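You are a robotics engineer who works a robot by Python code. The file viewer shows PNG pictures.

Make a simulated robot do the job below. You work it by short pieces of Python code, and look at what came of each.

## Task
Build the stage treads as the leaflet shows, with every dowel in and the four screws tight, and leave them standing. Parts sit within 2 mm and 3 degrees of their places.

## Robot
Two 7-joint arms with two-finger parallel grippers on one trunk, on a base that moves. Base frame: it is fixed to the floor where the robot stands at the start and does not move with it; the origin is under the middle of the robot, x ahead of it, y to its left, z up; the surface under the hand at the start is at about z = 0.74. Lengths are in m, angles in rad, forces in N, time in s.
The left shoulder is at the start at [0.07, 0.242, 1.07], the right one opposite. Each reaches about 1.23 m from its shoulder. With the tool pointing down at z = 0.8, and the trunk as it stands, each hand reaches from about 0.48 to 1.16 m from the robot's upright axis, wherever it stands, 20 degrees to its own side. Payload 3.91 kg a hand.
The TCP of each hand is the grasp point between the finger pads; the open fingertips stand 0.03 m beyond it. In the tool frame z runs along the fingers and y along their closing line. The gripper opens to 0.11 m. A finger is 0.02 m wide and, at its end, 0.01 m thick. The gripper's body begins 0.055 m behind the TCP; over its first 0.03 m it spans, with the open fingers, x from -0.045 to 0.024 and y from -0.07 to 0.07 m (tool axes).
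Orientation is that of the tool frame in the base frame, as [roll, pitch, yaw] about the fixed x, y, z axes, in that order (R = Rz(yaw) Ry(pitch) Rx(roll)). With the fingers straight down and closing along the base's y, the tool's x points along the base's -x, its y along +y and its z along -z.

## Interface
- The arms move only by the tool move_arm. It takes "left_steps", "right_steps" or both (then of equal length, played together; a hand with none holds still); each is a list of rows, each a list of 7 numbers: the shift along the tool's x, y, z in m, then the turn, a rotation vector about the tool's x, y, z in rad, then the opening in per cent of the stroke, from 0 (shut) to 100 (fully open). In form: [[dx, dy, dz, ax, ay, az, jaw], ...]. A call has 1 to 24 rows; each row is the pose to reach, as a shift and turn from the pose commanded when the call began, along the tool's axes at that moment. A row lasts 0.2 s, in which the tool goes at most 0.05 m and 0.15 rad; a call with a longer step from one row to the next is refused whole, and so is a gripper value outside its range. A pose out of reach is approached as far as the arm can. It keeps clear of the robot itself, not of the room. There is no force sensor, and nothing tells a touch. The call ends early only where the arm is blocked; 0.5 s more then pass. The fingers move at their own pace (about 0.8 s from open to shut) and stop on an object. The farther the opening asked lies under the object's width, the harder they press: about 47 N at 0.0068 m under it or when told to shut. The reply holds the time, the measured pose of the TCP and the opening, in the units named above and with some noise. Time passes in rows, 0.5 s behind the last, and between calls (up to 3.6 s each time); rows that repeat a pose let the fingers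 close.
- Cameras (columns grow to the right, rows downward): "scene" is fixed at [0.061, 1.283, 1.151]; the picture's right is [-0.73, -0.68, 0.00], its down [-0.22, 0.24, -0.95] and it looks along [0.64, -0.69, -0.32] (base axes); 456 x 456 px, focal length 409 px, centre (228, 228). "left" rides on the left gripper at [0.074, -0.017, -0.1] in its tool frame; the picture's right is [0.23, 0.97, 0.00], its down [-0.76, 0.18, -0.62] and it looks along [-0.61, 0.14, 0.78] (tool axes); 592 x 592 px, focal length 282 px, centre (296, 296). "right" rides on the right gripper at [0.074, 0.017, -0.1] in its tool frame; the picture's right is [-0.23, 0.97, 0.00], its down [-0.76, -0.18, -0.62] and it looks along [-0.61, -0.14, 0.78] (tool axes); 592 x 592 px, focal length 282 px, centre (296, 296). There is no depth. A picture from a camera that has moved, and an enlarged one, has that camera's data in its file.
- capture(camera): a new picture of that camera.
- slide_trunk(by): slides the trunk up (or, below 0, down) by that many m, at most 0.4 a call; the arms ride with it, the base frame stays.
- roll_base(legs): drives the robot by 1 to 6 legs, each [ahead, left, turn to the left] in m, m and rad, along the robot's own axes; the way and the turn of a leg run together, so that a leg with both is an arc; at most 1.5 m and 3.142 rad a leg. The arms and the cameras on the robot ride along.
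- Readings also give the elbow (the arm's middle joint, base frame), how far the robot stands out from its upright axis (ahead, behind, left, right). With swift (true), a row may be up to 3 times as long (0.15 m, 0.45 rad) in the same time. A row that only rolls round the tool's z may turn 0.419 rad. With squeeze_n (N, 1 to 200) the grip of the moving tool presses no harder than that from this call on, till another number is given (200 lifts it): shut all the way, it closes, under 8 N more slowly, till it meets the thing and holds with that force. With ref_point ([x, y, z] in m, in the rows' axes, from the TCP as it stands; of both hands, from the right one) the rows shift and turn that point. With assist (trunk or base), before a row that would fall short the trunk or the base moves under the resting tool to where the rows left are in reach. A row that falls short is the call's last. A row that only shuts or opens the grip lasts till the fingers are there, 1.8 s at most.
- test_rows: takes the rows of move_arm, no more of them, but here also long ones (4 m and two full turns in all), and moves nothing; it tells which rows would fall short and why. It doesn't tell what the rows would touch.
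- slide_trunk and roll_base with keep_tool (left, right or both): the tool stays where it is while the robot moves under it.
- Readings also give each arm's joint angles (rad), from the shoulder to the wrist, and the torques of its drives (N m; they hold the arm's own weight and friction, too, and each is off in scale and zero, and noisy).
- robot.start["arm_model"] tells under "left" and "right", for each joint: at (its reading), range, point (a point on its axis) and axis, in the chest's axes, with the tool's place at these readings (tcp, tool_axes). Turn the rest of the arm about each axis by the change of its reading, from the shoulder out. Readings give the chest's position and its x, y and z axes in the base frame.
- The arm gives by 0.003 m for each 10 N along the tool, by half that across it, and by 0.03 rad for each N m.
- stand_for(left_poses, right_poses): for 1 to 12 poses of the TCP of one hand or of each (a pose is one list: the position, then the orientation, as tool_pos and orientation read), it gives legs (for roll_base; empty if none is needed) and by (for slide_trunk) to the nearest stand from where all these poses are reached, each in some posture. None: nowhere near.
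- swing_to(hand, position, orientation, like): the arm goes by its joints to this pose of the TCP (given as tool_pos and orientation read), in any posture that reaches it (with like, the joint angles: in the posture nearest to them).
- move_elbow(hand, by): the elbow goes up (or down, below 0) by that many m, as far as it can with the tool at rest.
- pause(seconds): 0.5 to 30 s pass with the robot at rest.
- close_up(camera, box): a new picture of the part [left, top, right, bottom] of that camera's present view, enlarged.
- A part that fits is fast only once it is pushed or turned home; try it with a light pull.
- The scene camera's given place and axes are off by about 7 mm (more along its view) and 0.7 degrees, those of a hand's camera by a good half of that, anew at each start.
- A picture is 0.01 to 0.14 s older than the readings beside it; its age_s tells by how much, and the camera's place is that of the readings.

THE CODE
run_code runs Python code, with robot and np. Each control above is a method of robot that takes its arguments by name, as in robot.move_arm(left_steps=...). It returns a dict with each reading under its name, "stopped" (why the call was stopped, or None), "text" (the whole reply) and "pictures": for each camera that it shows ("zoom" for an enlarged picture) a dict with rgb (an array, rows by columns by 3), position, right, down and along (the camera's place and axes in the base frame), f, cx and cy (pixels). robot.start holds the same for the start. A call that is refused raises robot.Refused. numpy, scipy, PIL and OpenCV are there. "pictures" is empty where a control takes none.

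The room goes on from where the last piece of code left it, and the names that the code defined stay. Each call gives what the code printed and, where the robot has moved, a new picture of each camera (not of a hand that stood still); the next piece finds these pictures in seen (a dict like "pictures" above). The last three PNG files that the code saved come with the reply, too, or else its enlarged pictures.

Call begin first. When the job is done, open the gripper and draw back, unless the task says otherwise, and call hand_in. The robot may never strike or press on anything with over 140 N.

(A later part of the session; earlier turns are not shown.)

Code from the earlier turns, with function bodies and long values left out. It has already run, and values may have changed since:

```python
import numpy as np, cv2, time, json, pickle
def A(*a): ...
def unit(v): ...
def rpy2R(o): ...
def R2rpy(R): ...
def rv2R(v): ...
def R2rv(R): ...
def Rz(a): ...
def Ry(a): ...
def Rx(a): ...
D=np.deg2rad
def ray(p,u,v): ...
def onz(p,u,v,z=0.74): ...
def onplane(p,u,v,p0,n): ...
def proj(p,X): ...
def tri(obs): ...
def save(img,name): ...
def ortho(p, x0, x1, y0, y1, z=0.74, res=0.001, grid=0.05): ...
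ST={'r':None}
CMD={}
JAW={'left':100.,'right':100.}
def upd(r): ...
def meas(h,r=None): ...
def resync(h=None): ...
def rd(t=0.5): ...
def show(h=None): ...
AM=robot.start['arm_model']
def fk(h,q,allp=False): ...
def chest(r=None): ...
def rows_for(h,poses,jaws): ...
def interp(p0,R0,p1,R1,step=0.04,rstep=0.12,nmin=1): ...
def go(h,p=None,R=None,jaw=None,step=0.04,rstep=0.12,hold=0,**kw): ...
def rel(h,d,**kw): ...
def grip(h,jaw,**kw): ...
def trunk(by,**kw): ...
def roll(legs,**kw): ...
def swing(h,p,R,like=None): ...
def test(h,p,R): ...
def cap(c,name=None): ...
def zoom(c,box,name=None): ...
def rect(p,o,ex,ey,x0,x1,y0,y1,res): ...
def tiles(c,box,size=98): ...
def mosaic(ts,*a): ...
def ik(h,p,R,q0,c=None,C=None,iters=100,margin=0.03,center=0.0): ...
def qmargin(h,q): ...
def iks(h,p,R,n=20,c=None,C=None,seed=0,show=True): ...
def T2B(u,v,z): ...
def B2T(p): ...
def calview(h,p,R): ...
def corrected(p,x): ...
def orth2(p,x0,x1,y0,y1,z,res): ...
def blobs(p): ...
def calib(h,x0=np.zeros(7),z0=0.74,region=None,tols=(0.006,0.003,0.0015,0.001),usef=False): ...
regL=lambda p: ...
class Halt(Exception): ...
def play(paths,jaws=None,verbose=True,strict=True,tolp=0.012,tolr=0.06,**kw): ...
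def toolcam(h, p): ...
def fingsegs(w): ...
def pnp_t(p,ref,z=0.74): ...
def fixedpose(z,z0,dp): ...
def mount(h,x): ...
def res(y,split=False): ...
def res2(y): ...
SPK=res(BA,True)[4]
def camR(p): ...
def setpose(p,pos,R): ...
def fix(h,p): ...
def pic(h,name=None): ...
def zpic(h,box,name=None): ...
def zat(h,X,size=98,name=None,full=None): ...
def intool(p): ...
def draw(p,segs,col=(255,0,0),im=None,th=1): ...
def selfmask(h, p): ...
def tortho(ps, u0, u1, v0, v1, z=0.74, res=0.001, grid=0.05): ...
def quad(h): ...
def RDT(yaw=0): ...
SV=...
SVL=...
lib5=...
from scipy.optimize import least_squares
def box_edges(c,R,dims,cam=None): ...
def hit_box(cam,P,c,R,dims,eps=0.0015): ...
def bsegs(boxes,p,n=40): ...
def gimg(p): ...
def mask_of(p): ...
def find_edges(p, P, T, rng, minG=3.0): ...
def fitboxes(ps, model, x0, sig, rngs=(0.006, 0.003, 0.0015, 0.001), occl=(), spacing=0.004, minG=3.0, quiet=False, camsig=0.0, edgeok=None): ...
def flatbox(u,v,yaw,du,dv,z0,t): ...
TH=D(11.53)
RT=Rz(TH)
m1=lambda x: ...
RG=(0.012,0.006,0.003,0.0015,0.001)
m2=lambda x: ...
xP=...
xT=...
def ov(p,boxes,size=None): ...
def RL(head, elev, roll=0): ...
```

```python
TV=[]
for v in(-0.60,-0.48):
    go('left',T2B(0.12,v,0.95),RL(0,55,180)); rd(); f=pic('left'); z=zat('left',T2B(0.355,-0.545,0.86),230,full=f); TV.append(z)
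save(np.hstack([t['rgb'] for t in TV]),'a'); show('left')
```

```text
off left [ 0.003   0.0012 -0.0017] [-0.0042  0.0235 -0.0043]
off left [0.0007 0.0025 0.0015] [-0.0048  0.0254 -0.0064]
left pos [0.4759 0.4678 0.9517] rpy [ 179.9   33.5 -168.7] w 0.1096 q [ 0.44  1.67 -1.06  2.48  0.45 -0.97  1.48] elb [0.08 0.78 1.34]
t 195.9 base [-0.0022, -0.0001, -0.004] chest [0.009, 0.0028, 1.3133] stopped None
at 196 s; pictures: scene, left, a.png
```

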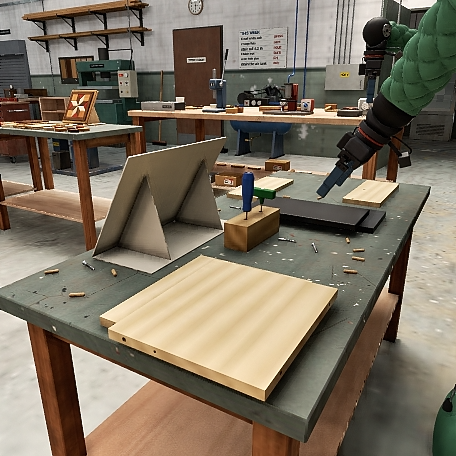

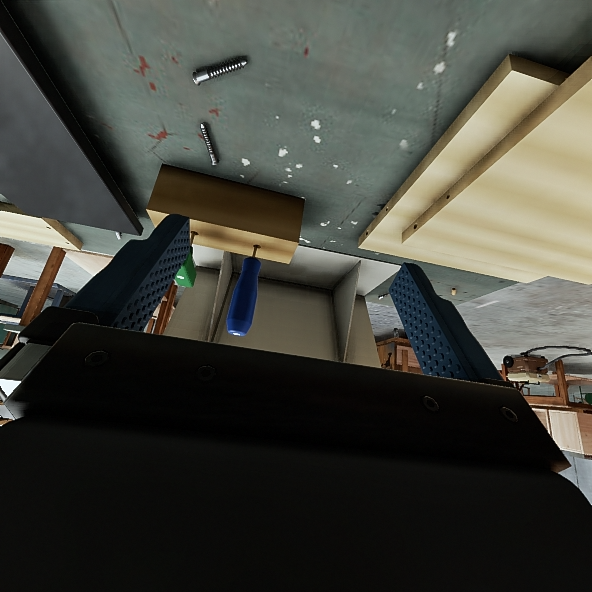

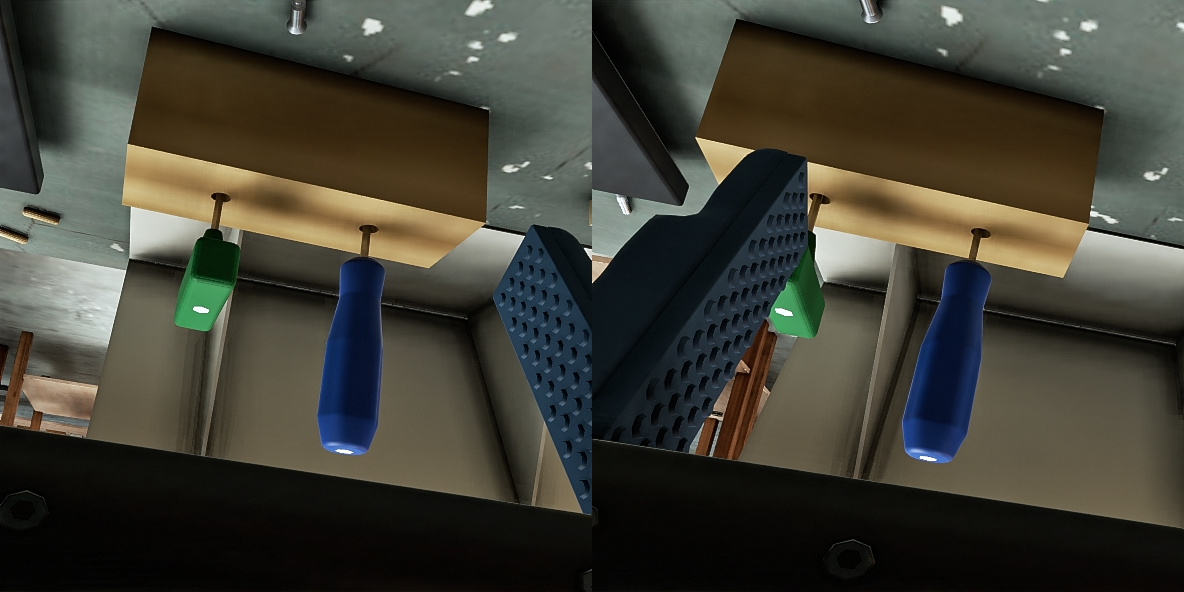

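```python
zs=zoom('scene',[300,80,440,220]); P,R=meas('left')
segs=[(P,P+R@A(0.12,0,0)),(P+R@A(0,0,0.03),P+R@A(0,0,-0.3)),(P+R@A(-0.06,0,-0.1),P+R@A(0.12,0,-0.1)),(P+R@A(-0.06,0,-0.2),P+R@A(0.12,0,-0.2))]
a=draw(zs,segs)
go('left',T2B(0.14,-0.5,1.0),RL(0,70,180))
go('left',T2B(0.30,-0.53,1.06),RDT(-13)); rd(); f=pic('left')
print(tri([(TV[0],348,451),(TV[1],928-592,458)]), tri([(TV[0],201,310),(TV[1],784-592,312)]))
Xs=tri([(TV[0],348,451),(TV[1],928-592,458)])[0]; Xt=tri([(TV[0],201,310),(TV[1],784-592,312)])[0]
b=zat('left',Xs,60,'sd_top',f); c=zat('left',Xt,90,'t_top',f)
save(np.hstack([cv2.resize(a,(592,592)),b['rgb'],c['rgb']]),'a')
```

```text
off left [ 0.0032  0.0035 -0.0006] [-0.0033  0.0239 -0.0051]
off left [ 0.0061  0.0043 -0.006 ] [-0.0089  0.0263 -0.0048]
(array([0.7119, 0.4812, 0.9358]), [array([-0.1,  1. ]), array([ 0.2, -1.1])]) (array([0.733 , 0.4016, 0.8753]), [array([-0.1,  0.5]), array([ 0.1, -0.5])])
at 199 s; pictures: scene, left, a.png
```

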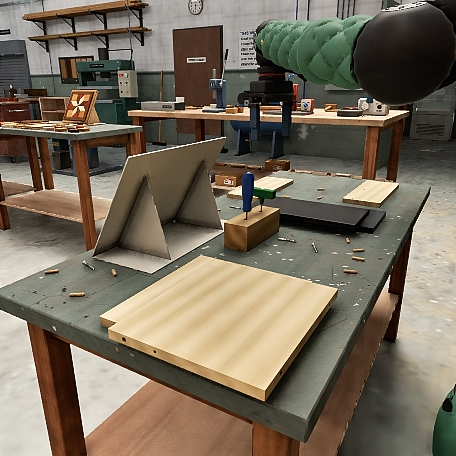

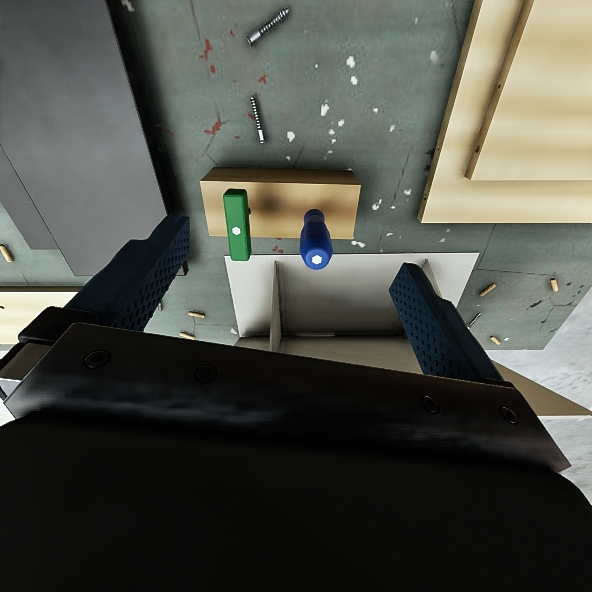

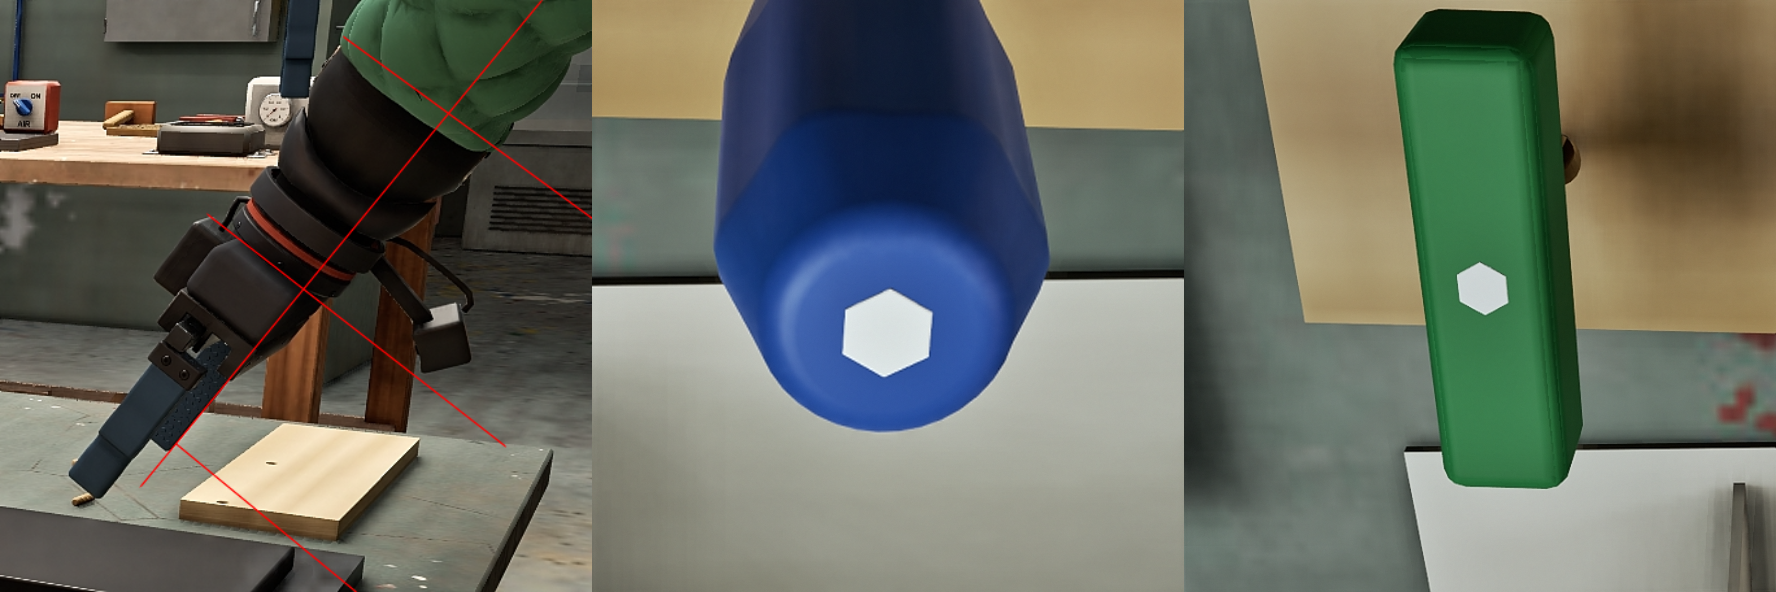

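```python
lib6=r'''
def RL(head,elev,roll=0): return Rz(TH+D(head))@Ry(D(elev+90))@Rz(np.pi)@Rz(D(roll))
def err(h):
    p,R=meas(h); return p-CMD[h][0], R2rv(R@CMD[h][1].T)
def blend(h,k=0.5,kr=None):
    e,er=err(h); CMD[h]=(CMD[h][0]+k*e, rv2R((k if kr is None else kr)*er)@CMD[h][1])
def mv(h,p=None,R=None,jaw=None,step=0.04,rstep=0.12,via=(),**kw):
    # free-air move with drift correction
    p=CMD[h][0] if p is None else np.array(p,float); R=CMD[h][1] if R is None else R
    path=[]; a=CMD[h]
    for b in list(via)+[(p,R)]:
        b=(np.array(b[0],float),a[1] if b[1] is None else b[1]); path+=interp(*a,*b,step,rstep); a=b
    r=play({h:path},{h:jaw},verbose=False,tolp=0.025,tolr=0.1,**kw)
    for i in range(2):
        e,er=err(h)
        if np.linalg.norm(e)>0.0025 or np.linalg.norm(er)>0.011:
            blend(h,0.85); r=play({h:interp(*CMD[h],p,R)},verbose=False)
        else: break
    return r
def fused(h):
    return fix(h,cap(h))['tool']
def settle(h,n=1,k=0.7):
    p,R=CMD[h]
    for i in range(n):
        P,Rm=fused(h); CMD[h]=(p+k*(P-p),rv2R(k*R2rv(Rm@R.T))@R); go(h,p,R)
def basepose():
    x,y,a=ST['r']['robot x, y, heading']; t=B2T((x,y,0)); return t[0],t[1],np.rad2deg(a-TH)
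def base_to(u,v,head=0,**kw):
    x,y,a=ST['r']['robot x, y, heading']; legs=[]; a1=TH+D(head); da=(a1-a+np.pi)%(2*np.pi)-np.pi
    if abs(da)>0.01: legs.append([0,0,float(da)]); a=a1
    d=Rz(a).T@(T2B(u,v,0)-A(x,y,0))
    if np.linalg.norm(d)>0.005: legs.append([float(d[0]),float(d[1]),0])
    if legs: roll(legs,**kw)
    print('base',np.round(basepose(),3))
def tp(h):
    p,R=meas(h); return np.round(B2T(p),4)
def st(h=None):
    r=ST['r']
    for k in ([h] if h else ['left','right']):
        p,R=meas(k); print(k,'T',tp(k),'z',np.round(RT.T@R[:,2],2),'x',np.round(RT.T@R[:,0],2),'w',r[k+'_gripper_width'],'q',np.round(r[k+'_joint angles'],2),'elb',np.round(B2T(r[k+'_elbow']),2))
    print('t',r['clock'],'base',np.round(basepose(),3),'chest z',r['chest position'][2])
def testp(h,poses):
    r=robot.test_rows(**{h+'_steps':rows_for(h,[(np.array(p,float),R) for p,R in poses],[JAW[h]]*len(poses))}); return r['text']
'''
open('/workdir/lib6.py','w').write(lib6); exec(lib6)
resync()
mv('left',T2B(0.15,-0.5,1.15),RDT(0)); mv('right',T2B(0.15,-1.1,1.15),RDT(0))
print(basepose()); base_to(-0.52,-0.2); st()
```

```text
(np.float64(-0.4410600183829017), np.float64(-0.8402975366999919), np.float64(-11.759183118052329))
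base [-0.526 -0.205  0.216]
left T [-0.0172  0.2471  1.15  ] z [ 0. -0. -1.] x [-0.98 -0.2   0.  ] w 0.1096 q [ 0.8   1.52 -0.7   2.34  1.6  -1.66  1.  ] elb [-0.4   0.58  1.3 ]
right T [ 0.1068 -0.3391  1.1513] z [-0.  0. -1.] x [-0.98 -0.2   0.  ] w 0.11 q [ 1.38  0.8  -1.28  2.15  1.54 -1.76  1.13] elb [-0.05 -0.81  1.25]
t 208.5 base [-0.526 -0.205  0.216] chest z 1.3142
at 209 s; pictures: scene, right, left
```

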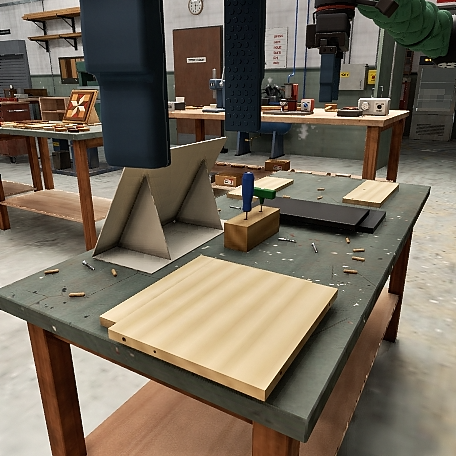

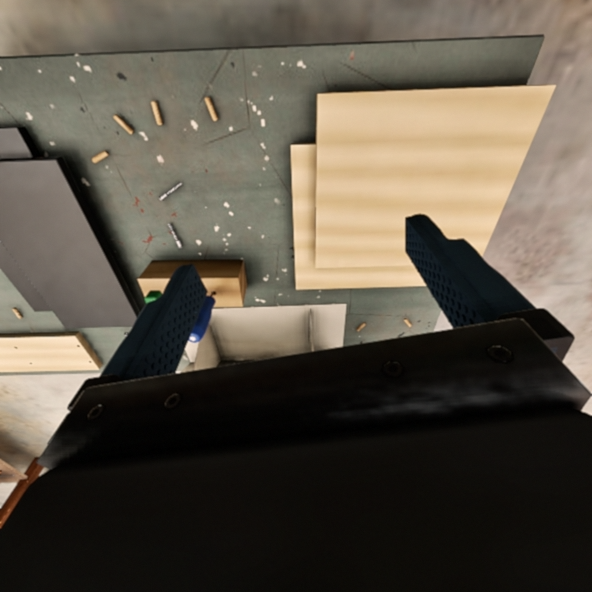

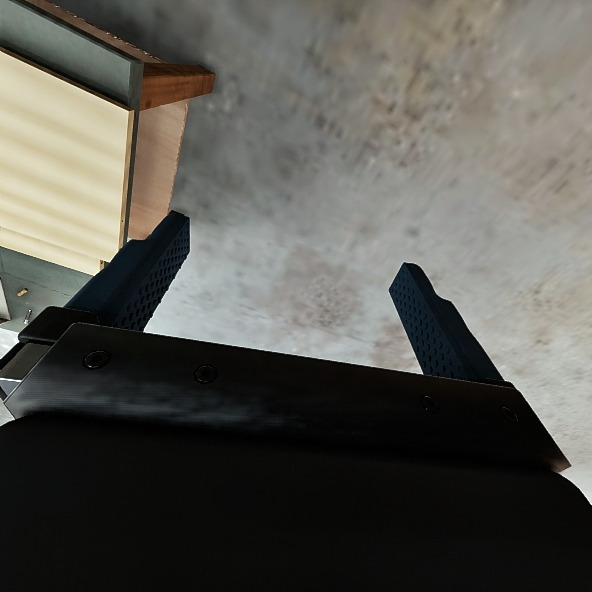

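```python
z=zpic('right',[60,20,320,280]); print('speck offset mm',pnp_t(z,SPK))
print(fitboxes(quad('right'),m2,xP,[.005,.005,.02]*2+[1e-5]*5,rngs=RG[1:])-xP)
c,C=chest()
for cz in(1.31,1.1):
    c2=A(c[0],c[1],cz); print('chest',cz)
    for nm,h,p,R in [('pick','left',T2B(0.04,-0.465,0.765),RL(10,35)),('ins','left',T2B(0.30,0.07,0.785),RL(-90,35)),('edge','left',T2B(0.02,-0.145,0.767),RL(0,0,90)),('back','right',T2B(0.30,-0.32,0.79),RL(90,60))]:
        print(nm); iks(h,p,R,c=c2,C=C,n=14)
```

```text
speck offset mm (array([-0.0003,  0.001 ,  0.    ]), np.int64(27))
fit n 413 med mm 0.066 sd [0.1  0.08 0.76 0.06 0.07 0.57 0.01 0.01 0.01 0.01 0.01]
[ 0.0001  0.0007  0.0014 -0.0004  0.0017  0.0022  0.     -0.     -0.      0.     -0.    ]
chest 1.31
pick
  m 0.30 [ 0.19 -0.11 -1.09  1.64 -0.79 -1.49 -1.93] elb [-0.06  0.79  0.79]
  m 0.19 [ 0.02 -0.21 -0.92  1.64  2.19  1.32  1.07] elb [-0.13  0.73  0.79]
ins
  m 0.84 [ 0.69  0.73 -0.9   1.27 -1.18  1.16 -1.5 ] elb [0.02 1.25 1.  ]
  m 0.70 [ 0.57  0.63 -0.63  1.28  1.76 -1.31  1.69] elb [0.01 1.21 0.95]
  m 0.15 [ 1.46 -0.25  2.3   1.27  1.89  1.69 -2.74] elb [0.35 0.86 1.23]
  m 0.13 [ 1.44 -0.27  2.25  1.28 -1.21 -1.72  0.41] elb [0.35 0.85 1.22]
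  m 0.03 [ 1.57  0.62 -2.54  1.27 -2.83 -0.83  0.84] elb [0.19 1.24 1.28]
edge
  m 0.55 [-0.11  0.44 -0.85  1.97  1.76  0.9   0.02] elb [-0.26  1.05  0.81]
  m 0.17 [-0.49 -0.23 -0.19  1.97  0.66  0.1   0.62] elb [-0.37  0.69  0.83]
  m 0.11 [-0.5  -0.29 -0.15  1.97 -0.09  0.08  1.34] elb [-0.36  0.66  0.84]
  m 0.03 [-0.51 -0.37 -0.1   1.97  2.22 -0.12 -1.02] elb [-0.35  0.62  0.85]
  m 0.03 [-0.47 -0.14 -0.26  1.97 -1.98 -0.18 -2.97] elb [-0.37  0.73  0.82]
  m 0.03 [ 0.35  0.63 -1.42  1.97 -1.17 -1.35 -2.97] elb [-0.09  1.17  0.88]
back
  m 0.95 [ 0.95  0.64 -1.3   1.45 -1.63  1.06 -0.93] elb [0.34 0.17 1.05]
  m 0.79 [ 0.78  0.57 -1.01  1.45  1.35 -1.22  2.19] elb [0.31 0.19 0.99]
chest 1.1
pick
  m 0.22 [ 1.6  -0.18 -2.04  1.9   0.74 -1.79 -0.78] elb [0.35 0.84 1.1 ]
  m 0.16 [ 1.71 -0.24 -2.12  1.9  -2.3   1.69  2.46] elb [0.35 0.81 1.16]
  m 0.16 [ 0.23 -0.24 -1.02  1.9  -0.82 -1.71 -2.27] elb [-0.02  0.73  0.6 ]
  m 0.07 [ 0.1  -0.33 -0.93  1.9   2.21  1.59  0.77] elb [-0.08  0.67  0.6 ]
ins
  m 0.82 [ 0.9   0.88 -0.96  1.53 -1.09  1.19 -1.23] elb [0.02 1.31 0.89]
  m 0.68 [ 0.74  0.78 -0.68  1.53  1.88 -1.33  1.97] elb [0.02 1.27 0.83]
  m 0.14 [ 1.84 -0.26  2.42  1.53  1.64  1.7  -2.72] elb [0.34 0.85 1.22]
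  m 0.12 [ 1.83 -0.28  2.39  1.53 -1.48 -1.73  0.42] elb [0.34 0.84 1.21]
edge
  m 0.17 [-0.26  0.15 -0.55  2.35 -0.95 -0.71  2.38] elb [-0.31  0.9   0.57]
  m 0.17 [-0.06  0.4  -0.77  2.35  2.13  0.99 -0.52] elb [-0.23  1.04  0.59]
  m 0.04 [ 1.25  0.55 -2.15  2.35 -0.62 -1.96 -2.83] elb [0.2  1.2  0.93]
back
  m 0.84 [ 1.23  0.73 -1.36  1.64 -1.48  1.17 -0.75] elb [0.38 0.14 0.96]
  m 0.61 [ 1.11  0.7  -1.19  1.64  1.58 -1.27  2.4 ] elb [0.37 0.15 0.92]
  m 0.05 [ 0.63  0.19 -0.25  1.64  0.91 -1.96  2.17] elb [0.27 0.36 0.69]
at 209 s; pictures: 463_zoom.png, 464_zoom.png, 465_zoom.png
```

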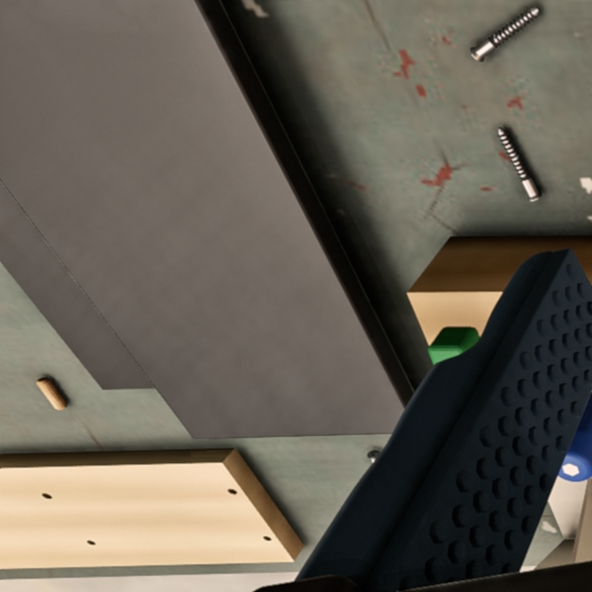

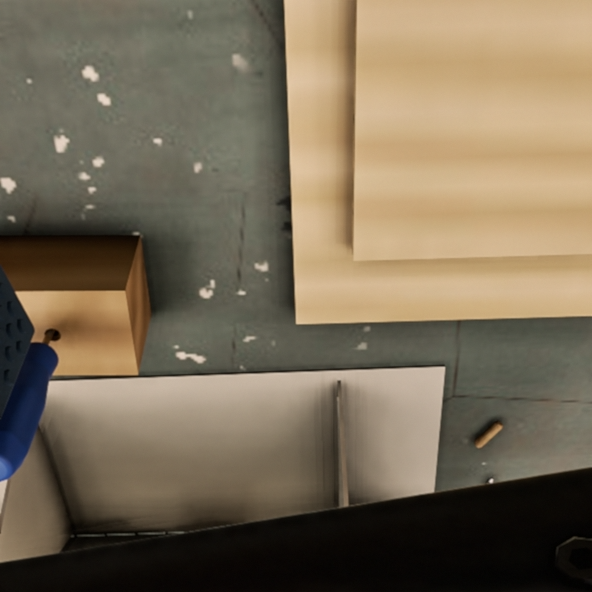

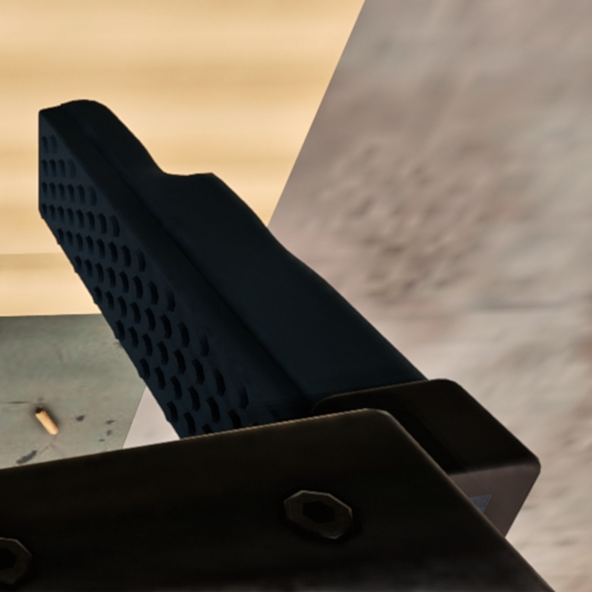

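```python
mv('left',T2B(0.0,0.05,1.15)); 
base_to(-0.55,-0.36)
mv('right',T2B(0.05,-0.8,1.15))
for h,p,R in [('left',T2B(0.05,-0.15,1.1),RL(-30,50)),('right',T2B(0.08,-0.8,1.1),RL(45,60))]:
    o=iks(h,p,R,n=14); q=[x[1] for x in o if x[1][5]>0 and x[1][4]<0][0]
    swing(h,p,R,like=q); mv(h,p,R)
st()
```

```text
base [-0.544 -0.36   0.617]
  m 0.08 [ 0.84  1.12 -0.95  2.44 -2.24  1.2   0.71] elb [-0.08  1.2   1.16]
  m 0.08 [ 1.04  1.17 -1.17  2.44  0.9  -1.12 -2.37] elb [-0.07  1.21  1.21]
  m 0.07 [-0.8   2.27  0.46  2.44  0.61 -0.59 -1.65] elb [0.01 1.15 1.55]
  m 0.34 [ 0.39  1.45 -0.42  2.17 -1.61  1.09 -0.15] elb [ 0.09 -0.29  1.25]
  m 0.34 [ 1.16  1.52 -1.25  2.17 -1.57  0.99 -0.15] elb [ 0.1  -0.29  1.3 ]
  m 0.27 [-0.39  2.3  -0.16  2.17 -0.71  0.25 -0.7 ] elb [ 0.17 -0.14  1.63]
  m 0.13 [ 2.16 -0.27  2.29  2.17  1.68  1.26 -2.56] elb [0.34 0.43 1.59]
  m 0.04 [ 2.03 -0.36  2.15  2.17 -1.39 -1.42  0.61] elb [0.35 0.48 1.53]
  m 0.03 [ 0.16  1.25 -0.07  2.17  1.44 -1.31  2.97] elb [ 0.09 -0.26  1.14]
left T [ 0.0498 -0.1498  1.0994] z [ 0.56 -0.32 -0.77] x [ 0.66 -0.38  0.64] w 0.1096 q [ 0.82  1.12 -0.91  2.46 -2.24  1.23  0.71] elb [-0.27  0.36  1.15]
right T [ 0.0792 -0.7999  1.1013] z [ 0.35  0.36 -0.87] x [0.61 0.61 0.5 ] w 0.11 q [ 0.37  1.48 -0.42  2.18 -1.59  1.05 -0.16] elb [-0.42 -1.14  1.27]
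t 231.0 base [-0.544 -0.36   0.731] chest z 1.3178
at 231 s; pictures: scene, right, left
```

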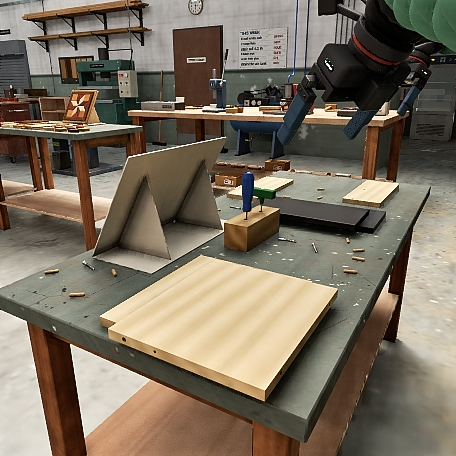

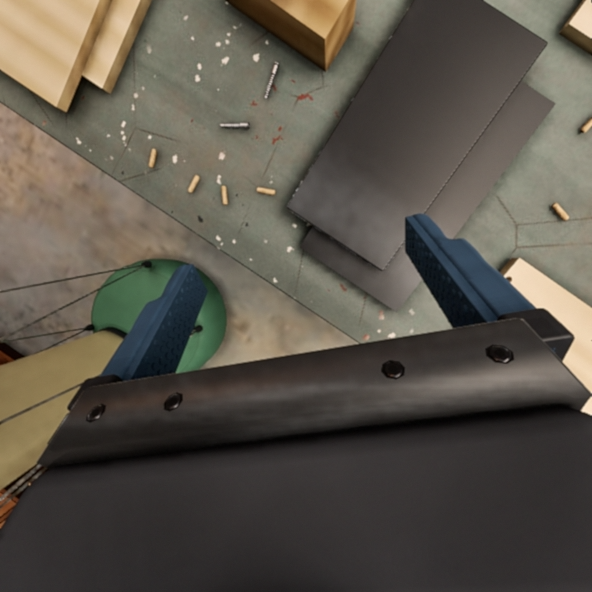

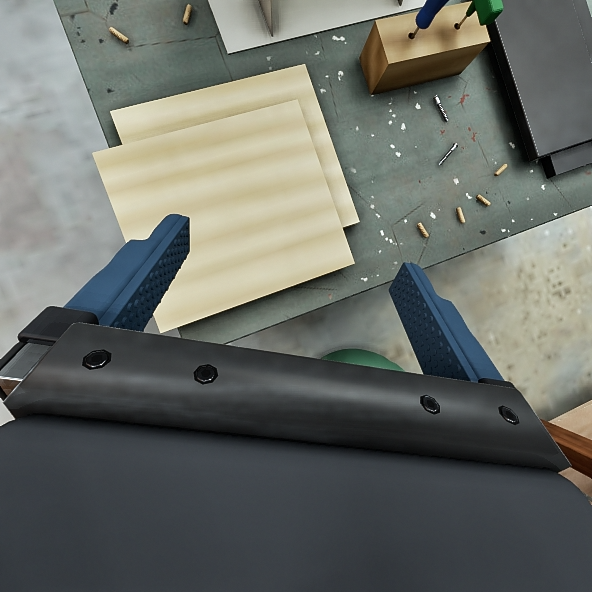

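```python
pr=pic('right'); 
for z in (0.1,0.3,0.5): print(z,B2T(onz(pr,160,315,z)),B2T(onz(pr,226,330,z)), B2T(onz(pic('left'),360,350,z)))
print(ST['r']['stands out'])
print(testp('left',[(T2B(0.25,0.15,0.95),RL(-90,35)),(T2B(0.28,0.12,0.78),RL(-90,20))]))
mv('left',T2B(0.25,0.15,0.95),RL(-90,35)); mv('left',T2B(0.27,0.13,0.79),RL(-90,20)); st('left')
HV=[]
f=pic('left'); HV.append(zat('left',T2B(0.27,0.017,0.767),170,full=f))
save(ov(HV[0],m2(xP)),'a')
```

```text
0.1 [-0.5264 -0.3445  0.1   ] [-0.4123 -0.6232  0.1   ] [-0.2932 -0.4649  0.1   ]
0.3 [-0.4147 -0.4257  0.3   ] [-0.3209 -0.6549  0.3   ] [-0.2316 -0.4055  0.3   ]
0.5 [-0.3029 -0.507   0.5   ] [-0.2294 -0.6866  0.5   ] [-0.17   -0.3461  0.5   ]
[0.683, 0.27, 0.801, 0.869]
every row is in reach
left T [0.2691 0.1297 0.789 ] z [ 0.   -0.94 -0.34] x [ 0.   -0.34  0.94] w 0.1096 q [ 0.68  0.78 -0.76  0.9  -0.87  1.52 -1.87] elb [-0.21  0.25  1.02]
t 235.7 base [-0.544 -0.36   0.731] chest z 1.3167
at 236 s; pictures: scene, left, a.png
```

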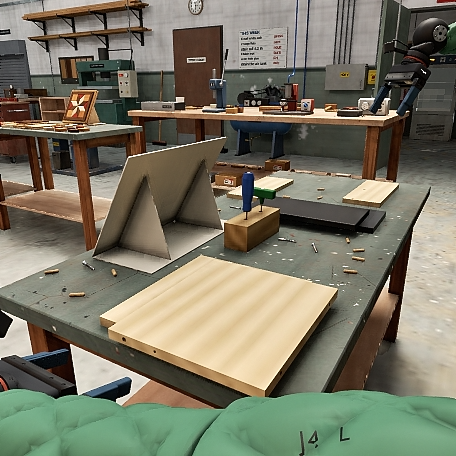

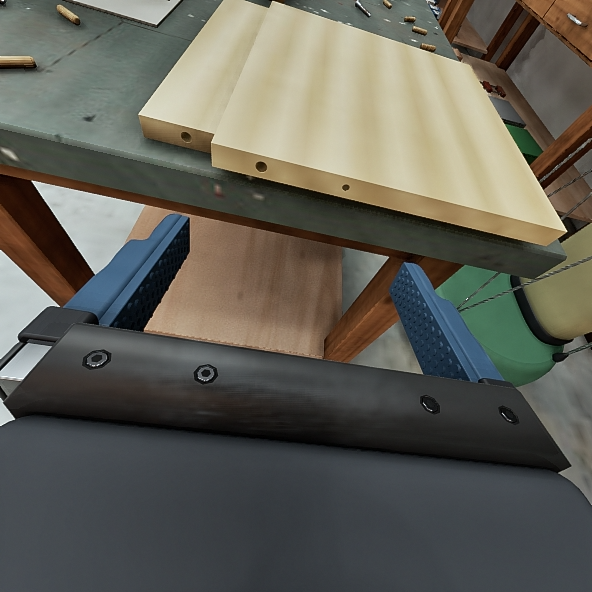

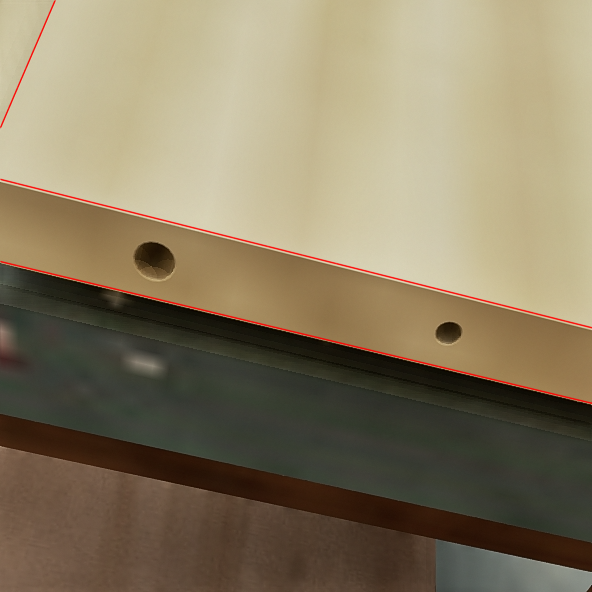

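```python
lib7=r'''
def basis(n):
    n=unit(n); a=unit(np.cross([0,0,1],n)) if abs(n[2])<0.9 else unit(np.cross(RT[:,0],n)); return a,np.cross(n,a)
def patch(p,X,a,b,half,res):
    s=np.arange(-half,half+res/2,res); U,V=np.meshgrid(s,s[::-1]); P=X+U[...,None]*a+V[...,None]*b
    uv=proj(p,P).astype(np.float32)-0.5
    return cv2.remap(np.ascontiguousarray(p['rgb']),uv[...,0],uv[...,1],cv2.INTER_CUBIC)
def findhole(p,X,n,r=0.004,search=0.004,res=0.0001,arc=None,full=False):
    a,b=basis(n); half=r+search+0.002; im=patch(p,X,a,b,half,res); g=cv2.GaussianBlur(np.log(im.astype(np.float32).mean(2)+10),(0,0),2.0)
    gx=cv2.Sobel(g,cv2.CV_32F,1,0)/8; gy=cv2.Sobel(g,cv2.CV_32F,0,1)/8; c=(g.shape[0]-1)/2
    th=np.arange(0,2*np.pi,np.pi/36); best=None; S=int(search/res); ci=int(round(c))
    for rr in (r/res+np.array([-2,0,2,4])):
        acc=np.zeros((2*S+1,2*S+1),np.float32)
        for t in th:
            dx,dy=np.cos(t),np.sin(t); x=int(round(rr*dx)); y=int(round(rr*dy))
            sl=(slice(ci-S+y,ci+S+y+1),slice(ci-S+x,ci+S+x+1)); v=gx[sl]*dx+gy[sl]*dy
            acc+=np.tanh(v/0.02)
        acc=cv2.GaussianBlur(acc,(0,0),1.0)/len(th); j=np.unravel_index(acc.argmax(),acc.shape)
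        if best is None or acc[j]>best[0]: best=(acc[j],j,rr)
    sc,j,rr=best; cx=ci-S+j[1]; cy=ci-S+j[0]
    Y=X+a*(cx-c)*res-b*(cy-c)*res
    cv2.circle(im,(int(cx),int(cy)),int(rr+4),(255,0,0),1)
    return (Y,sc,rr*res,im) if full else Y
'''
open('/workdir/lib7.py','w').write(lib7); exec(lib7)
qs=quad('left'); xq=fitboxes(qs,m2,xP,[.005,.005,.02]*2+[1e-5]*5,rngs=RG[2:]); print(xq-xP)
c,R,d=m2(xq)[1]; ims=[]
for lu,r in[(0.141-0.035,0.004),(0.141-0.1,0.0025)]:
    X=c+R@A(lu,d[1]/2,0); Y,sc,rr,im=findhole(HV[0],X,R[:,1],r,0.005,full=True); print(R.T@(Y-c),d[0]/2-(R.T@(Y-c))[0],sc,rr); ims.append(cv2.resize(im,(200,200)))
for nm,x,hs in(('R2',xR2,[(0.031,0.166,.0035),(0.031,0.005,.0035),(-0.031,0.166,.004),(-0.031,0.005,.004)]),('R1',xR1,[(0.031,0.166,.005),(0.031,0.005,.005)])):
    c,R,d=m1(x)[0]
    for lu,lv,r in hs:
        X=c+R@A(lu,lv,d[2]/2); out=[]
        for p in SV:
            uv=proj(p,X)
            if 30<uv[0]<560 and 30<uv[1]<560 and mask_of(p)[int(uv[1]),int(uv[0])]:
                Y,sc,rr,im=findhole(p,X,R[:,2],r,0.004,full=True)
                if sc>0.5: out.append(R.T@(Y-c)); last=im
        print(nm,np.round(np.median(out,0)*1000,1),len(out)); ims.append(cv2.resize(last,(200,200)))
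save(np.hstack(ims),'a')
```

```text
fit n 468 med mm 0.083 sd [0.07 0.23 0.81 0.07 0.08 0.65 0.01 0.01 0.01 0.01 0.01]
[-0.0005  0.0009 -0.0009 -0.0001  0.0007 -0.0006 -0.      0.     -0.     -0.     -0.    ]
[0.1059 0.1612 0.0002] 0.03459325580013735 0.9964067 0.004
[0.0433 0.1612 0.0003] 0.0971932558001373 0.99911606 0.0027
R2 [ 32.4 165.9   8.5] 4
R2 [32.   4.5  8.5] 2
R2 [-30.4 165.9   8.5] 5
R2 [-30.5   3.9   8.5] 4
R1 [ 31.9 165.    8.9] 3
numpy/_core/fromnumeric.py:3860: RuntimeWarning: Mean of empty slice.
  return _methods._mean(a, axis=axis, dtype=dtype,
numpy/_core/_methods.py:144: RuntimeWarning: invalid value encountered in scalar divide
  ret = ret.dtype.type(ret / rcount)
R1 nan 0
at 236 s; pictures: a.png
```

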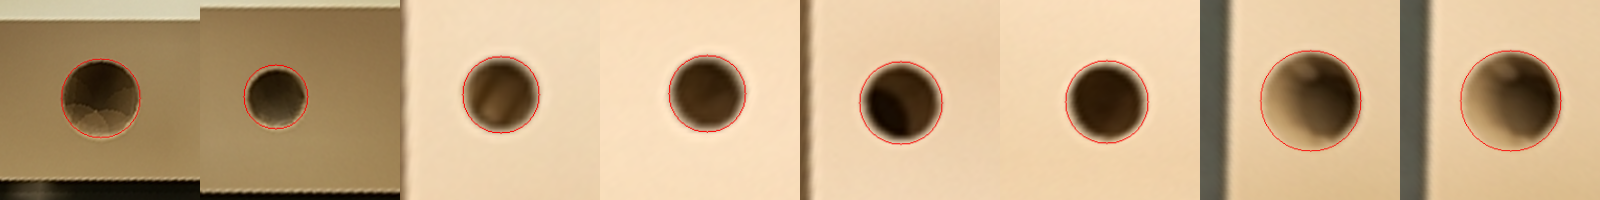

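```python
lib8=r'''
def finddowel(p,X,z=0.744,half=0.03,res=0.0002,full=False):
    X=np.array([X[0],X[1],z]); a,b=-RT[:,1],RT[:,0]
    im=patch(p,X,a,b,half,res); f=cv2.GaussianBlur(im.astype(np.float32),(0,0),1.0)
    s=(f[...,0]-f[...,2])/(f.sum(2)+30)*3; bg=np.median(s)
    m=((s-bg>0.2)&(f[...,0]>0.8*np.median(f[...,0]))).astype(np.uint8)
    m=cv2.morphologyEx(m,cv2.MORPH_CLOSE,np.ones((7,7),np.uint8)); m=cv2.morphologyEx(m,cv2.MORPH_OPEN,np.ones((9,9),np.uint8))
    n,lab,stt,ce=cv2.connectedComponentsWithStats(m); c=(m.shape[0]-1)/2
    cand=[i for i in range(1,n) if 120<stt[i,4]*res*res*1e6<480]
    if not cand: return (None,None,im) if full else (None,None)
    i=min(cand,key=lambda i:np.hypot(*(ce[i]-c))); cn=cv2.findContours((lab==i).astype(np.uint8),0,1)[0][0]
    hull=cv2.convexHull(cn); mm=np.zeros_like(m); cv2.fillPoly(mm,[hull],1); yy,xx=np.nonzero(mm); Q=np.c_[xx,yy].astype(float); m0=Q.mean(0)
    w,V=np.linalg.eigh(np.cov((Q-m0).T)); d=V[:,1]
    for it in range(3):
        nn=A(-d[1],d[0]); t=(Q-m0)@d; o=(Q-m0)@nn; k=np.abs(t)<0.010/res; sl=np.polyfit(t[k],o[k],1)[0]; d=unit(d+nn*sl)
    t=(Q-m0)@d; o=(Q-m0)@A(-d[1],d[0])
    Y=X+a*(m0[0]-c)*res-b*(m0[1]-c)*res; dv=a*d[0]-b*d[1]
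    cv2.polylines(im,[hull],True,(255,0,0),1); cv2.putText(im,'%.1fx%.1f'%(np.ptp(t)*res*1000,np.ptp(o)*res*1000),(5,15),0,0.5,(255,255,0),1)
    return (Y,dv,im) if full else (Y,dv)
def heading(d): t=RT.T@d; return np.rad2deg(np.arctan2(t[1],t[0]))
def hvec(head): return RT@A(np.cos(D(head)),np.sin(D(head)),0)
UP=A(0,0,1)
def near_head(d,pref):
    hd=heading(d); return pref+((hd-pref+90)%180-90)
def tcp_for(pt,R,local): return np.array(pt)-R@np.array(local,float)
CORN=A(-0.01,0,0.03)   # lower corner of the fingertip when leaning with the camera on top
'''
open('/workdir/lib8.py','w').write(lib8); exec(lib8)
mv('left',T2B(0.25,0.15,0.95),RL(-90,35))
X=T2B(0.067,-0.463,0.744); R=RL(10,35)
print(testp('left',[(T2B(0.05,-0.2,0.95),RL(-30,40)),(tcp_for(X+UP*0.08,R,CORN),R),(tcp_for(X,R,CORN),R)]))
mv('left',T2B(0.05,-0.2,0.95),RL(-30,40),jaw=25); st('left')
mv('left',tcp_for(X+UP*0.08-hvec(10)*0.03,R,CORN),R); st('left')
z=zat('left',X,120); Y,dv,im=finddowel(z,X,full=True); print(B2T(Y),heading(dv)); save(im,'a')
```

```text
every row is in reach
left T [ 0.0493 -0.2019  0.9491] z [ 0.66 -0.38 -0.64] x [ 0.56 -0.32  0.76] w 0.0276 q [ 0.42  0.95 -0.88  2.37 -2.75  1.02  0.71] elb [-0.32  0.31  1.02]
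t 241.2 base [-0.544 -0.36   0.617] chest z 1.3133
STOPPED: None
Traceback (most recent call last):
  File "code32", line 33, in <module>
    mv('left',tcp_for(X+UP*0.08-hvec(10)*0.03,R,CORN),R); st('left')
    ~~^^^^^^^^^^^^^^^^^^^^^^^^^^^^^^^^^^^^^^^^^^^^^^^^^^
Halt: None
at 243 s; pictures: scene, left
```

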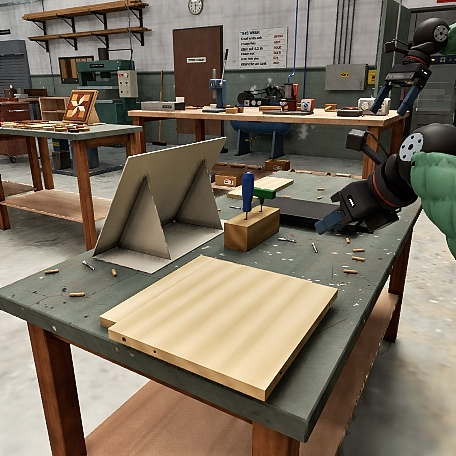

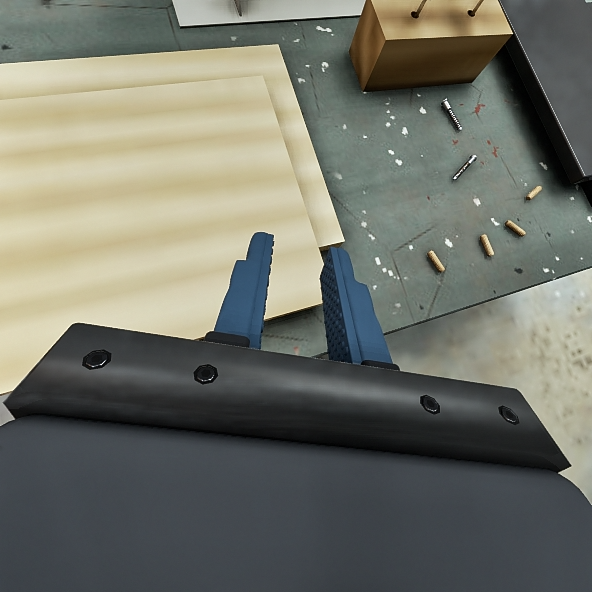

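```python
print([l for l in ST['r']['text'].split('\n') if not l.startswith(('clock','left_','right_','trunk travel','robot x','stands out','chest '))]); st('left')
c,C=chest()
for bv in(-0.36,-0.55,-0.7):
  for bu in(-0.55,-0.7):
    print(bu,bv); iks('left',tcp_for(X,R,CORN),R,c=T2B(bu+0.01,bv,1.31),C=RT,n=10)
```

```text
['left hand out of reach, approached as far as the arm can: row 1 (row 1: joint 5 at its end (1 is at the shoulder); short by 0.003 m and 0.0 rad)', "left joints allow a turn about the tool's z of: [3.491, -2.967]"]
left T [ 0.0461 -0.2328  0.9367] z [ 0.7  -0.33 -0.64] x [ 0.57 -0.28  0.77] w 0.0276 q [ 0.18  0.69 -0.63  2.37 -2.87  1.19  0.53] elb [-0.37  0.21  0.9 ]
t 242.7 base [-0.543 -0.36   0.731] chest z 1.3126
-0.55 -0.36
  m 0.51 [ 0.12  0.11 -0.93  1.86 -0.68 -1.4  -2.04] elb [-0.1   0.74  0.78]
-0.7 -0.36
  m 0.55 [ 0.45  0.15 -1.03  1.61 -0.43 -1.37 -1.9 ] elb [-0.09  0.77  0.84]
-0.55 -0.55
  m 0.45 [ 0.05  0.42 -0.79  2.06 -0.5  -1.3  -2.04] elb [-0.13  0.71  0.81]
-0.7 -0.55
  m 0.71 [ 0.36  0.43 -0.9   1.81 -0.31 -1.26 -1.96] elb [-0.13  0.72  0.85]
-0.55 -0.7
  m 0.39 [ 0.    0.71 -0.7   2.12 -0.34 -1.17 -1.93] elb [-0.15  0.7   0.89]
  m 0.39 [ 0.4   0.91 -1.21  2.12 -0.29 -1.28 -1.57] elb [-0.04  0.79  0.99]
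  m 0.03 [-0.28 -0.33  0.15  2.12 -0.14 -0.83  2.97] elb [-0.18  0.18  0.81]
-0.7 -0.7
  m 0.65 [ 0.32  0.67 -0.82  1.86 -0.18 -1.11 -1.94] elb [-0.16  0.68  0.9 ]
  m 0.03 [ 0.02 -0.34  0.22  1.86 -0.2  -0.85  2.97] elb [-0.18  0.18  0.8 ]
at 243 s; pictures: none, as the robot has not moved
```

```python
lib9=r'''
def follow(h,q,poses,c=None,C=None):
    if c is None: c,C=chest()
    m=qmargin(h,q).min(); P,Rr=fk(h,q); a=(c+C@P,C@Rr); qs=[]; low=9
    for b in poses:
        for p,R in interp(*a,np.array(b[0],float),b[1],0.08,0.25):
            q,e=ik(h,p,R,q,c,C,iters=12,center=0.15)
            if e>3e-3: return -1,qs,low
            m=min(m,qmargin(h,q).min())
        a=(np.array(b[0],float),b[1]); qs.append(q); el=B2T(c+C@fk(h,q,True)[2][3])
        if el[0]>-0.1 and -1.6<el[1]<0.1: low=min(low,el[2])
    return m,qs,low
def plan(h,poses,c=None,C=None,n=16,show=True):
    out=[]
    for m,q,el in iks(h,*poses[0],n=n,c=c,C=C,show=False):
        mm,qs,low=follow(h,q,poses[1:],c,C); out.append((min(mm,m),q,qs,low))
    out.sort(key=lambda o:-o[0])
    if show:
        for m,q,qs,low in out[:3]: print('  m %.2f'%m,np.round(q,2),'->',np.round(qs[-1],2) if qs else '', 'low %.2f'%low)
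    return out
def cb(u,v,z,head=0): return dict(c=T2B(u,v,z)+hvec(head)*0.01,C=RT@Rz(D(head)))
def travel(h,poses,need=0.15,force=False):
    # go to poses[0] (free air, safe height) in a posture from which the others can be followed
    q=np.array(ST['r'][h+'_joint angles']); m,qs,low=follow(h,np.clip(q,np.array(AM[h]['range'])[:,0]+.04,np.array(AM[h]['range'])[:,1]-.04),poses)
    t=testp(h,poses)
    if not force and 'every row' in t and qs and len(qs)==len(poses) and min(qmargin(h,x).min() for x in qs)>need:
        mv(h,*poses[0]); return 'line'
    o=plan(h,poses,show=False)
    if not o or o[0][0]<0.05: raise Halt('no posture: '+t)
    swing(h,*poses[0],like=o[0][1]); mv(h,*poses[0]); print('swung, margin %.2f'%o[0][0], testp(h,poses[1:]) if len(poses)>1 else '')
    return 'swing'
'''
open('/workdir/lib9.py','w').write(lib9); exec(lib9)
mv('left',T2B(0.03,-0.23,1.05),RL(-30,45))
ps=[(T2B(0.0,-0.4,1.05),R),(tcp_for(X+UP*0.08,R,CORN),R),(tcp_for(X,R,CORN),R)]
plan('left',ps); travel('left',ps); st('left')
mv('left',tcp_for(X+UP*0.06-hvec(10)*0.03,R,CORN),R); st('left')
z=zat('left',X,120); Y,dv,im=finddowel(z,X,full=True); print(B2T(Y),heading(dv)); save(im,'a')
```

```text
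m 0.16 [-0.   -0.22 -0.69  2.35  2.35  1.62  0.4 ] -> [-0.07 -0.07 -0.71  1.86  2.32  1.2   0.89] low 9.00
  m 0.16 [ 0.11 -0.09 -0.77  2.35 -0.72 -1.74 -2.61] -> [ 0.07  0.06 -0.87  1.86 -0.73 -1.34 -2.1 ] low 9.00
  m 0.16 [ 1.83  0.16 -2.16  2.35  0.72 -1.74 -0.66] -> [ 1.22  0.14 -2.14  1.86  0.23 -1.7  -0.89] low 1.11
swung, margin 0.16 every row is in reach
left T [ 0.0004 -0.4009  1.0505] z [ 0.81  0.14 -0.57] x [0.56 0.1  0.82] w 0.0276 q [ 2.07 -0.03 -2.33  2.37  0.85 -1.53 -0.42] elb [ 0.01 -0.16  1.55]
t 253.6 base [-0.544 -0.36   0.731] chest z 1.3143
left T [ 0.0191 -0.4728  0.831 ] z [ 0.81  0.15 -0.57] x [0.56 0.1  0.82] w 0.0276 q [ 1.55 -0.08 -2.37  2.    0.56 -1.67 -0.53] elb [ 0.06 -0.18  1.28]
t 255.2 base [-0.544 -0.36   0.731] chest z 1.314
[ 0.0683 -0.4622  0.744 ] -164.7935079370948
at 255 s; pictures: scene, left, a.png
```

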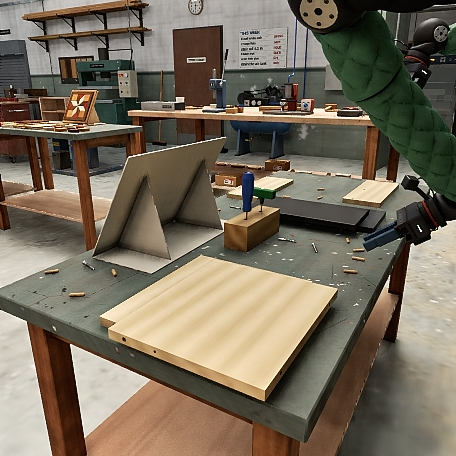

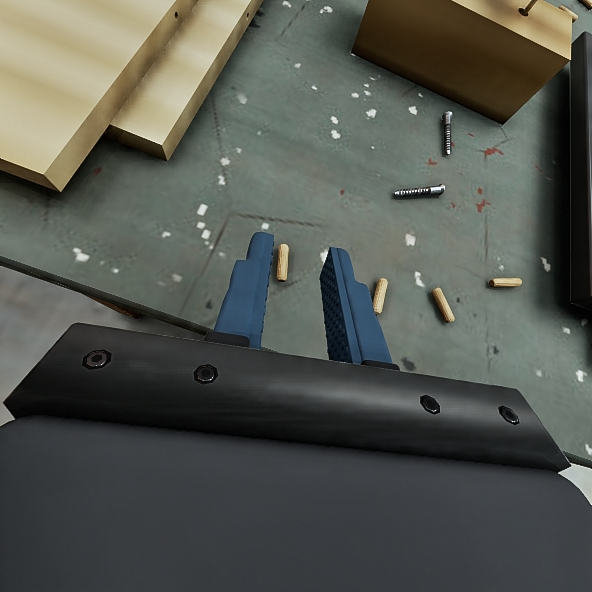

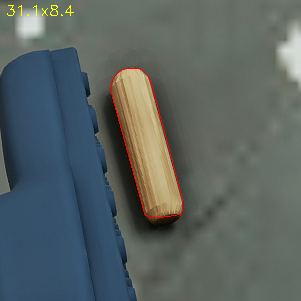

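```python
def wrench(h,tau0,r=None):
    r=r or ST['r']; q=r[h+'_joint angles']; P,RR,pts,axs=fk(h,q,True); c,C=chest(r)
    J=np.vstack([np.cross(axs,P-pts).T,axs.T]); dt=np.array(r[h+'_joint torques'])-tau0
    W=1/A(0.6,0.6,0.4,0.4,0.15,0.15,0.12)
    F=np.linalg.lstsq(J[:3].T*W[:,None],dt*W,rcond=None)[0]
    return RT.T@C@F
hd=near_head(dv,10); R=RL(hd,35); G=Y-hvec(hd)*0.0085; G[2]=0.74
mv('left',tcp_for(G+UP*0.015,R,CORN),R,jaw=20); settle('left')
z=zat('left',Y,90); Y2,dv2,im=finddowel(z,Y,full=True); print(B2T(Y2),heading(dv2))
Y=(Y+2*Y2)/3; G=Y-hvec(hd)*0.0085; G[2]=0.74
tau0=None
for dz in(6,4,2.5,1.5,0.5,-0.5,-1.5):
    go('left',tcp_for(G+UP*dz*1e-3,R,CORN),R); P,Rm=fused('left')
    if tau0 is None: tau0=np.array(ST['r']['left_joint torques'])
    print(dz,np.round(B2T(P+Rm@CORN)-B2T(G),4),np.round(R2rv(Rm@R.T),4),np.round(wrench('left',tau0),1))
z=zat('left',Y,90); save(z['rgb'],'a')
```

```text
[ 0.0684 -0.4627  0.744 ] -164.7533639988908
6 [-0.0005  0.      0.0058] [-0.0004 -0.0022 -0.0026] [0. 0. 0.]
4 [-0.0024  0.0003  0.0032] [-0.0017 -0.0014 -0.0023] [-0.5  0.2  0.2]
2.5 [-0.0021  0.0001  0.0022] [-0.0016 -0.0019 -0.0014] [-1.  -0.7  0.6]
1.5 [-0.0025  0.0011  0.0008] [-0.0014 -0.0016 -0.0034] [-0.7 -0.2  0.2]
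0.5 [-0.0016  0.0007  0.0005] [-0.0026 -0.0024 -0.0024] [ 0.   0.6 -0.9]
-0.5 [-0.0015  0.0007  0.0005] [-0.0013 -0.0036 -0.0015] [-0.3 -1.  -5.6]
-1.5 [-0.0016  0.0011 -0.0005] [ 0.0019 -0.0042 -0.0028] [-0.1 -1.7 -9.4]
at 261 s; pictures: scene, left, a.png
```

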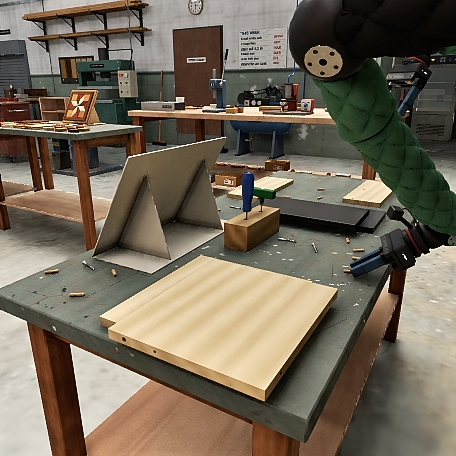

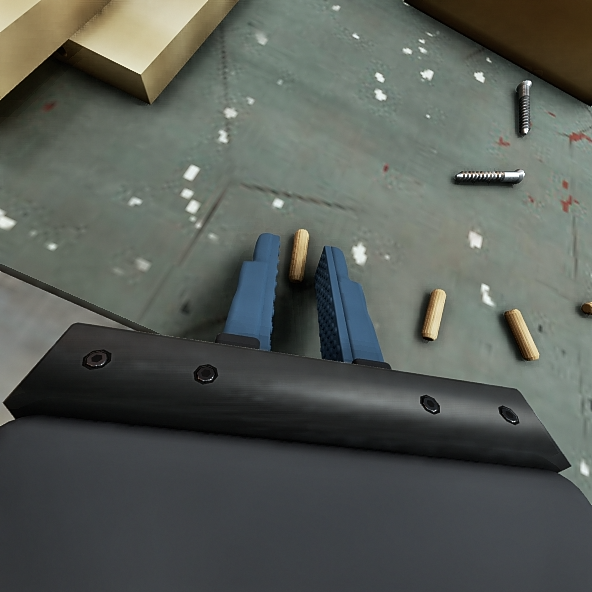

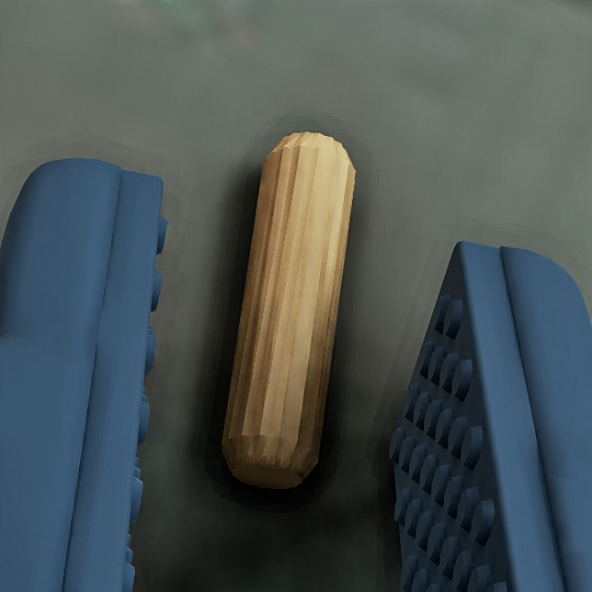

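```python
go('left',tcp_for(G+UP*0.0012+hvec(hd)*0.0017,R,CORN),R); go('left',tcp_for(G+UP*0.0005+hvec(hd)*0.0017,R,CORN),R)
print(grip('left',0,squeeze_n=12,hold=3)); print(grip('left',0,squeeze_n=200,hold=2))
Pg,Rg=fused('left'); zb=zat('left',Y,70); box0=None
rel('left',UP*0.05,step=0.01); print(ST['r']['left_gripper_width'])
def cylsegs(a,b,r,p,n=24):
    d=unit(b-a); e1,e2=basis(d); s=[]
    for c in(a,b):
        Q=[c+r*(np.cos(t)*e1+np.sin(t)*e2) for t in np.linspace(0,2*np.pi,n+1)]; s+=list(zip(Q[:-1],Q[1:]))
    w=unit(np.cross(d,a-p['position'])); s+=[(a+w*r,b+w*r),(a-w*r,b-w*r)]
    return s
cT=Rg.T@(Y-Pg); dT=Rg.T@hvec(hd); print(cT,dT); cT[1]=0
f=pic('left'); P,Rm=f['tool']; z=intool(zat('left',P+Rm@cT,70,full=f))
save(np.hstack([zb['rgb'],draw(z,cylsegs(cT-dT*0.015,cT+dT*0.015,0.004,z))]),'a')
```

```text
0.0068
0.0068
0.0068
[-0.0012  0.0005  0.0347] [0.5765 0.0062 0.8171]
at 266 s; pictures: scene, left, a.png
```

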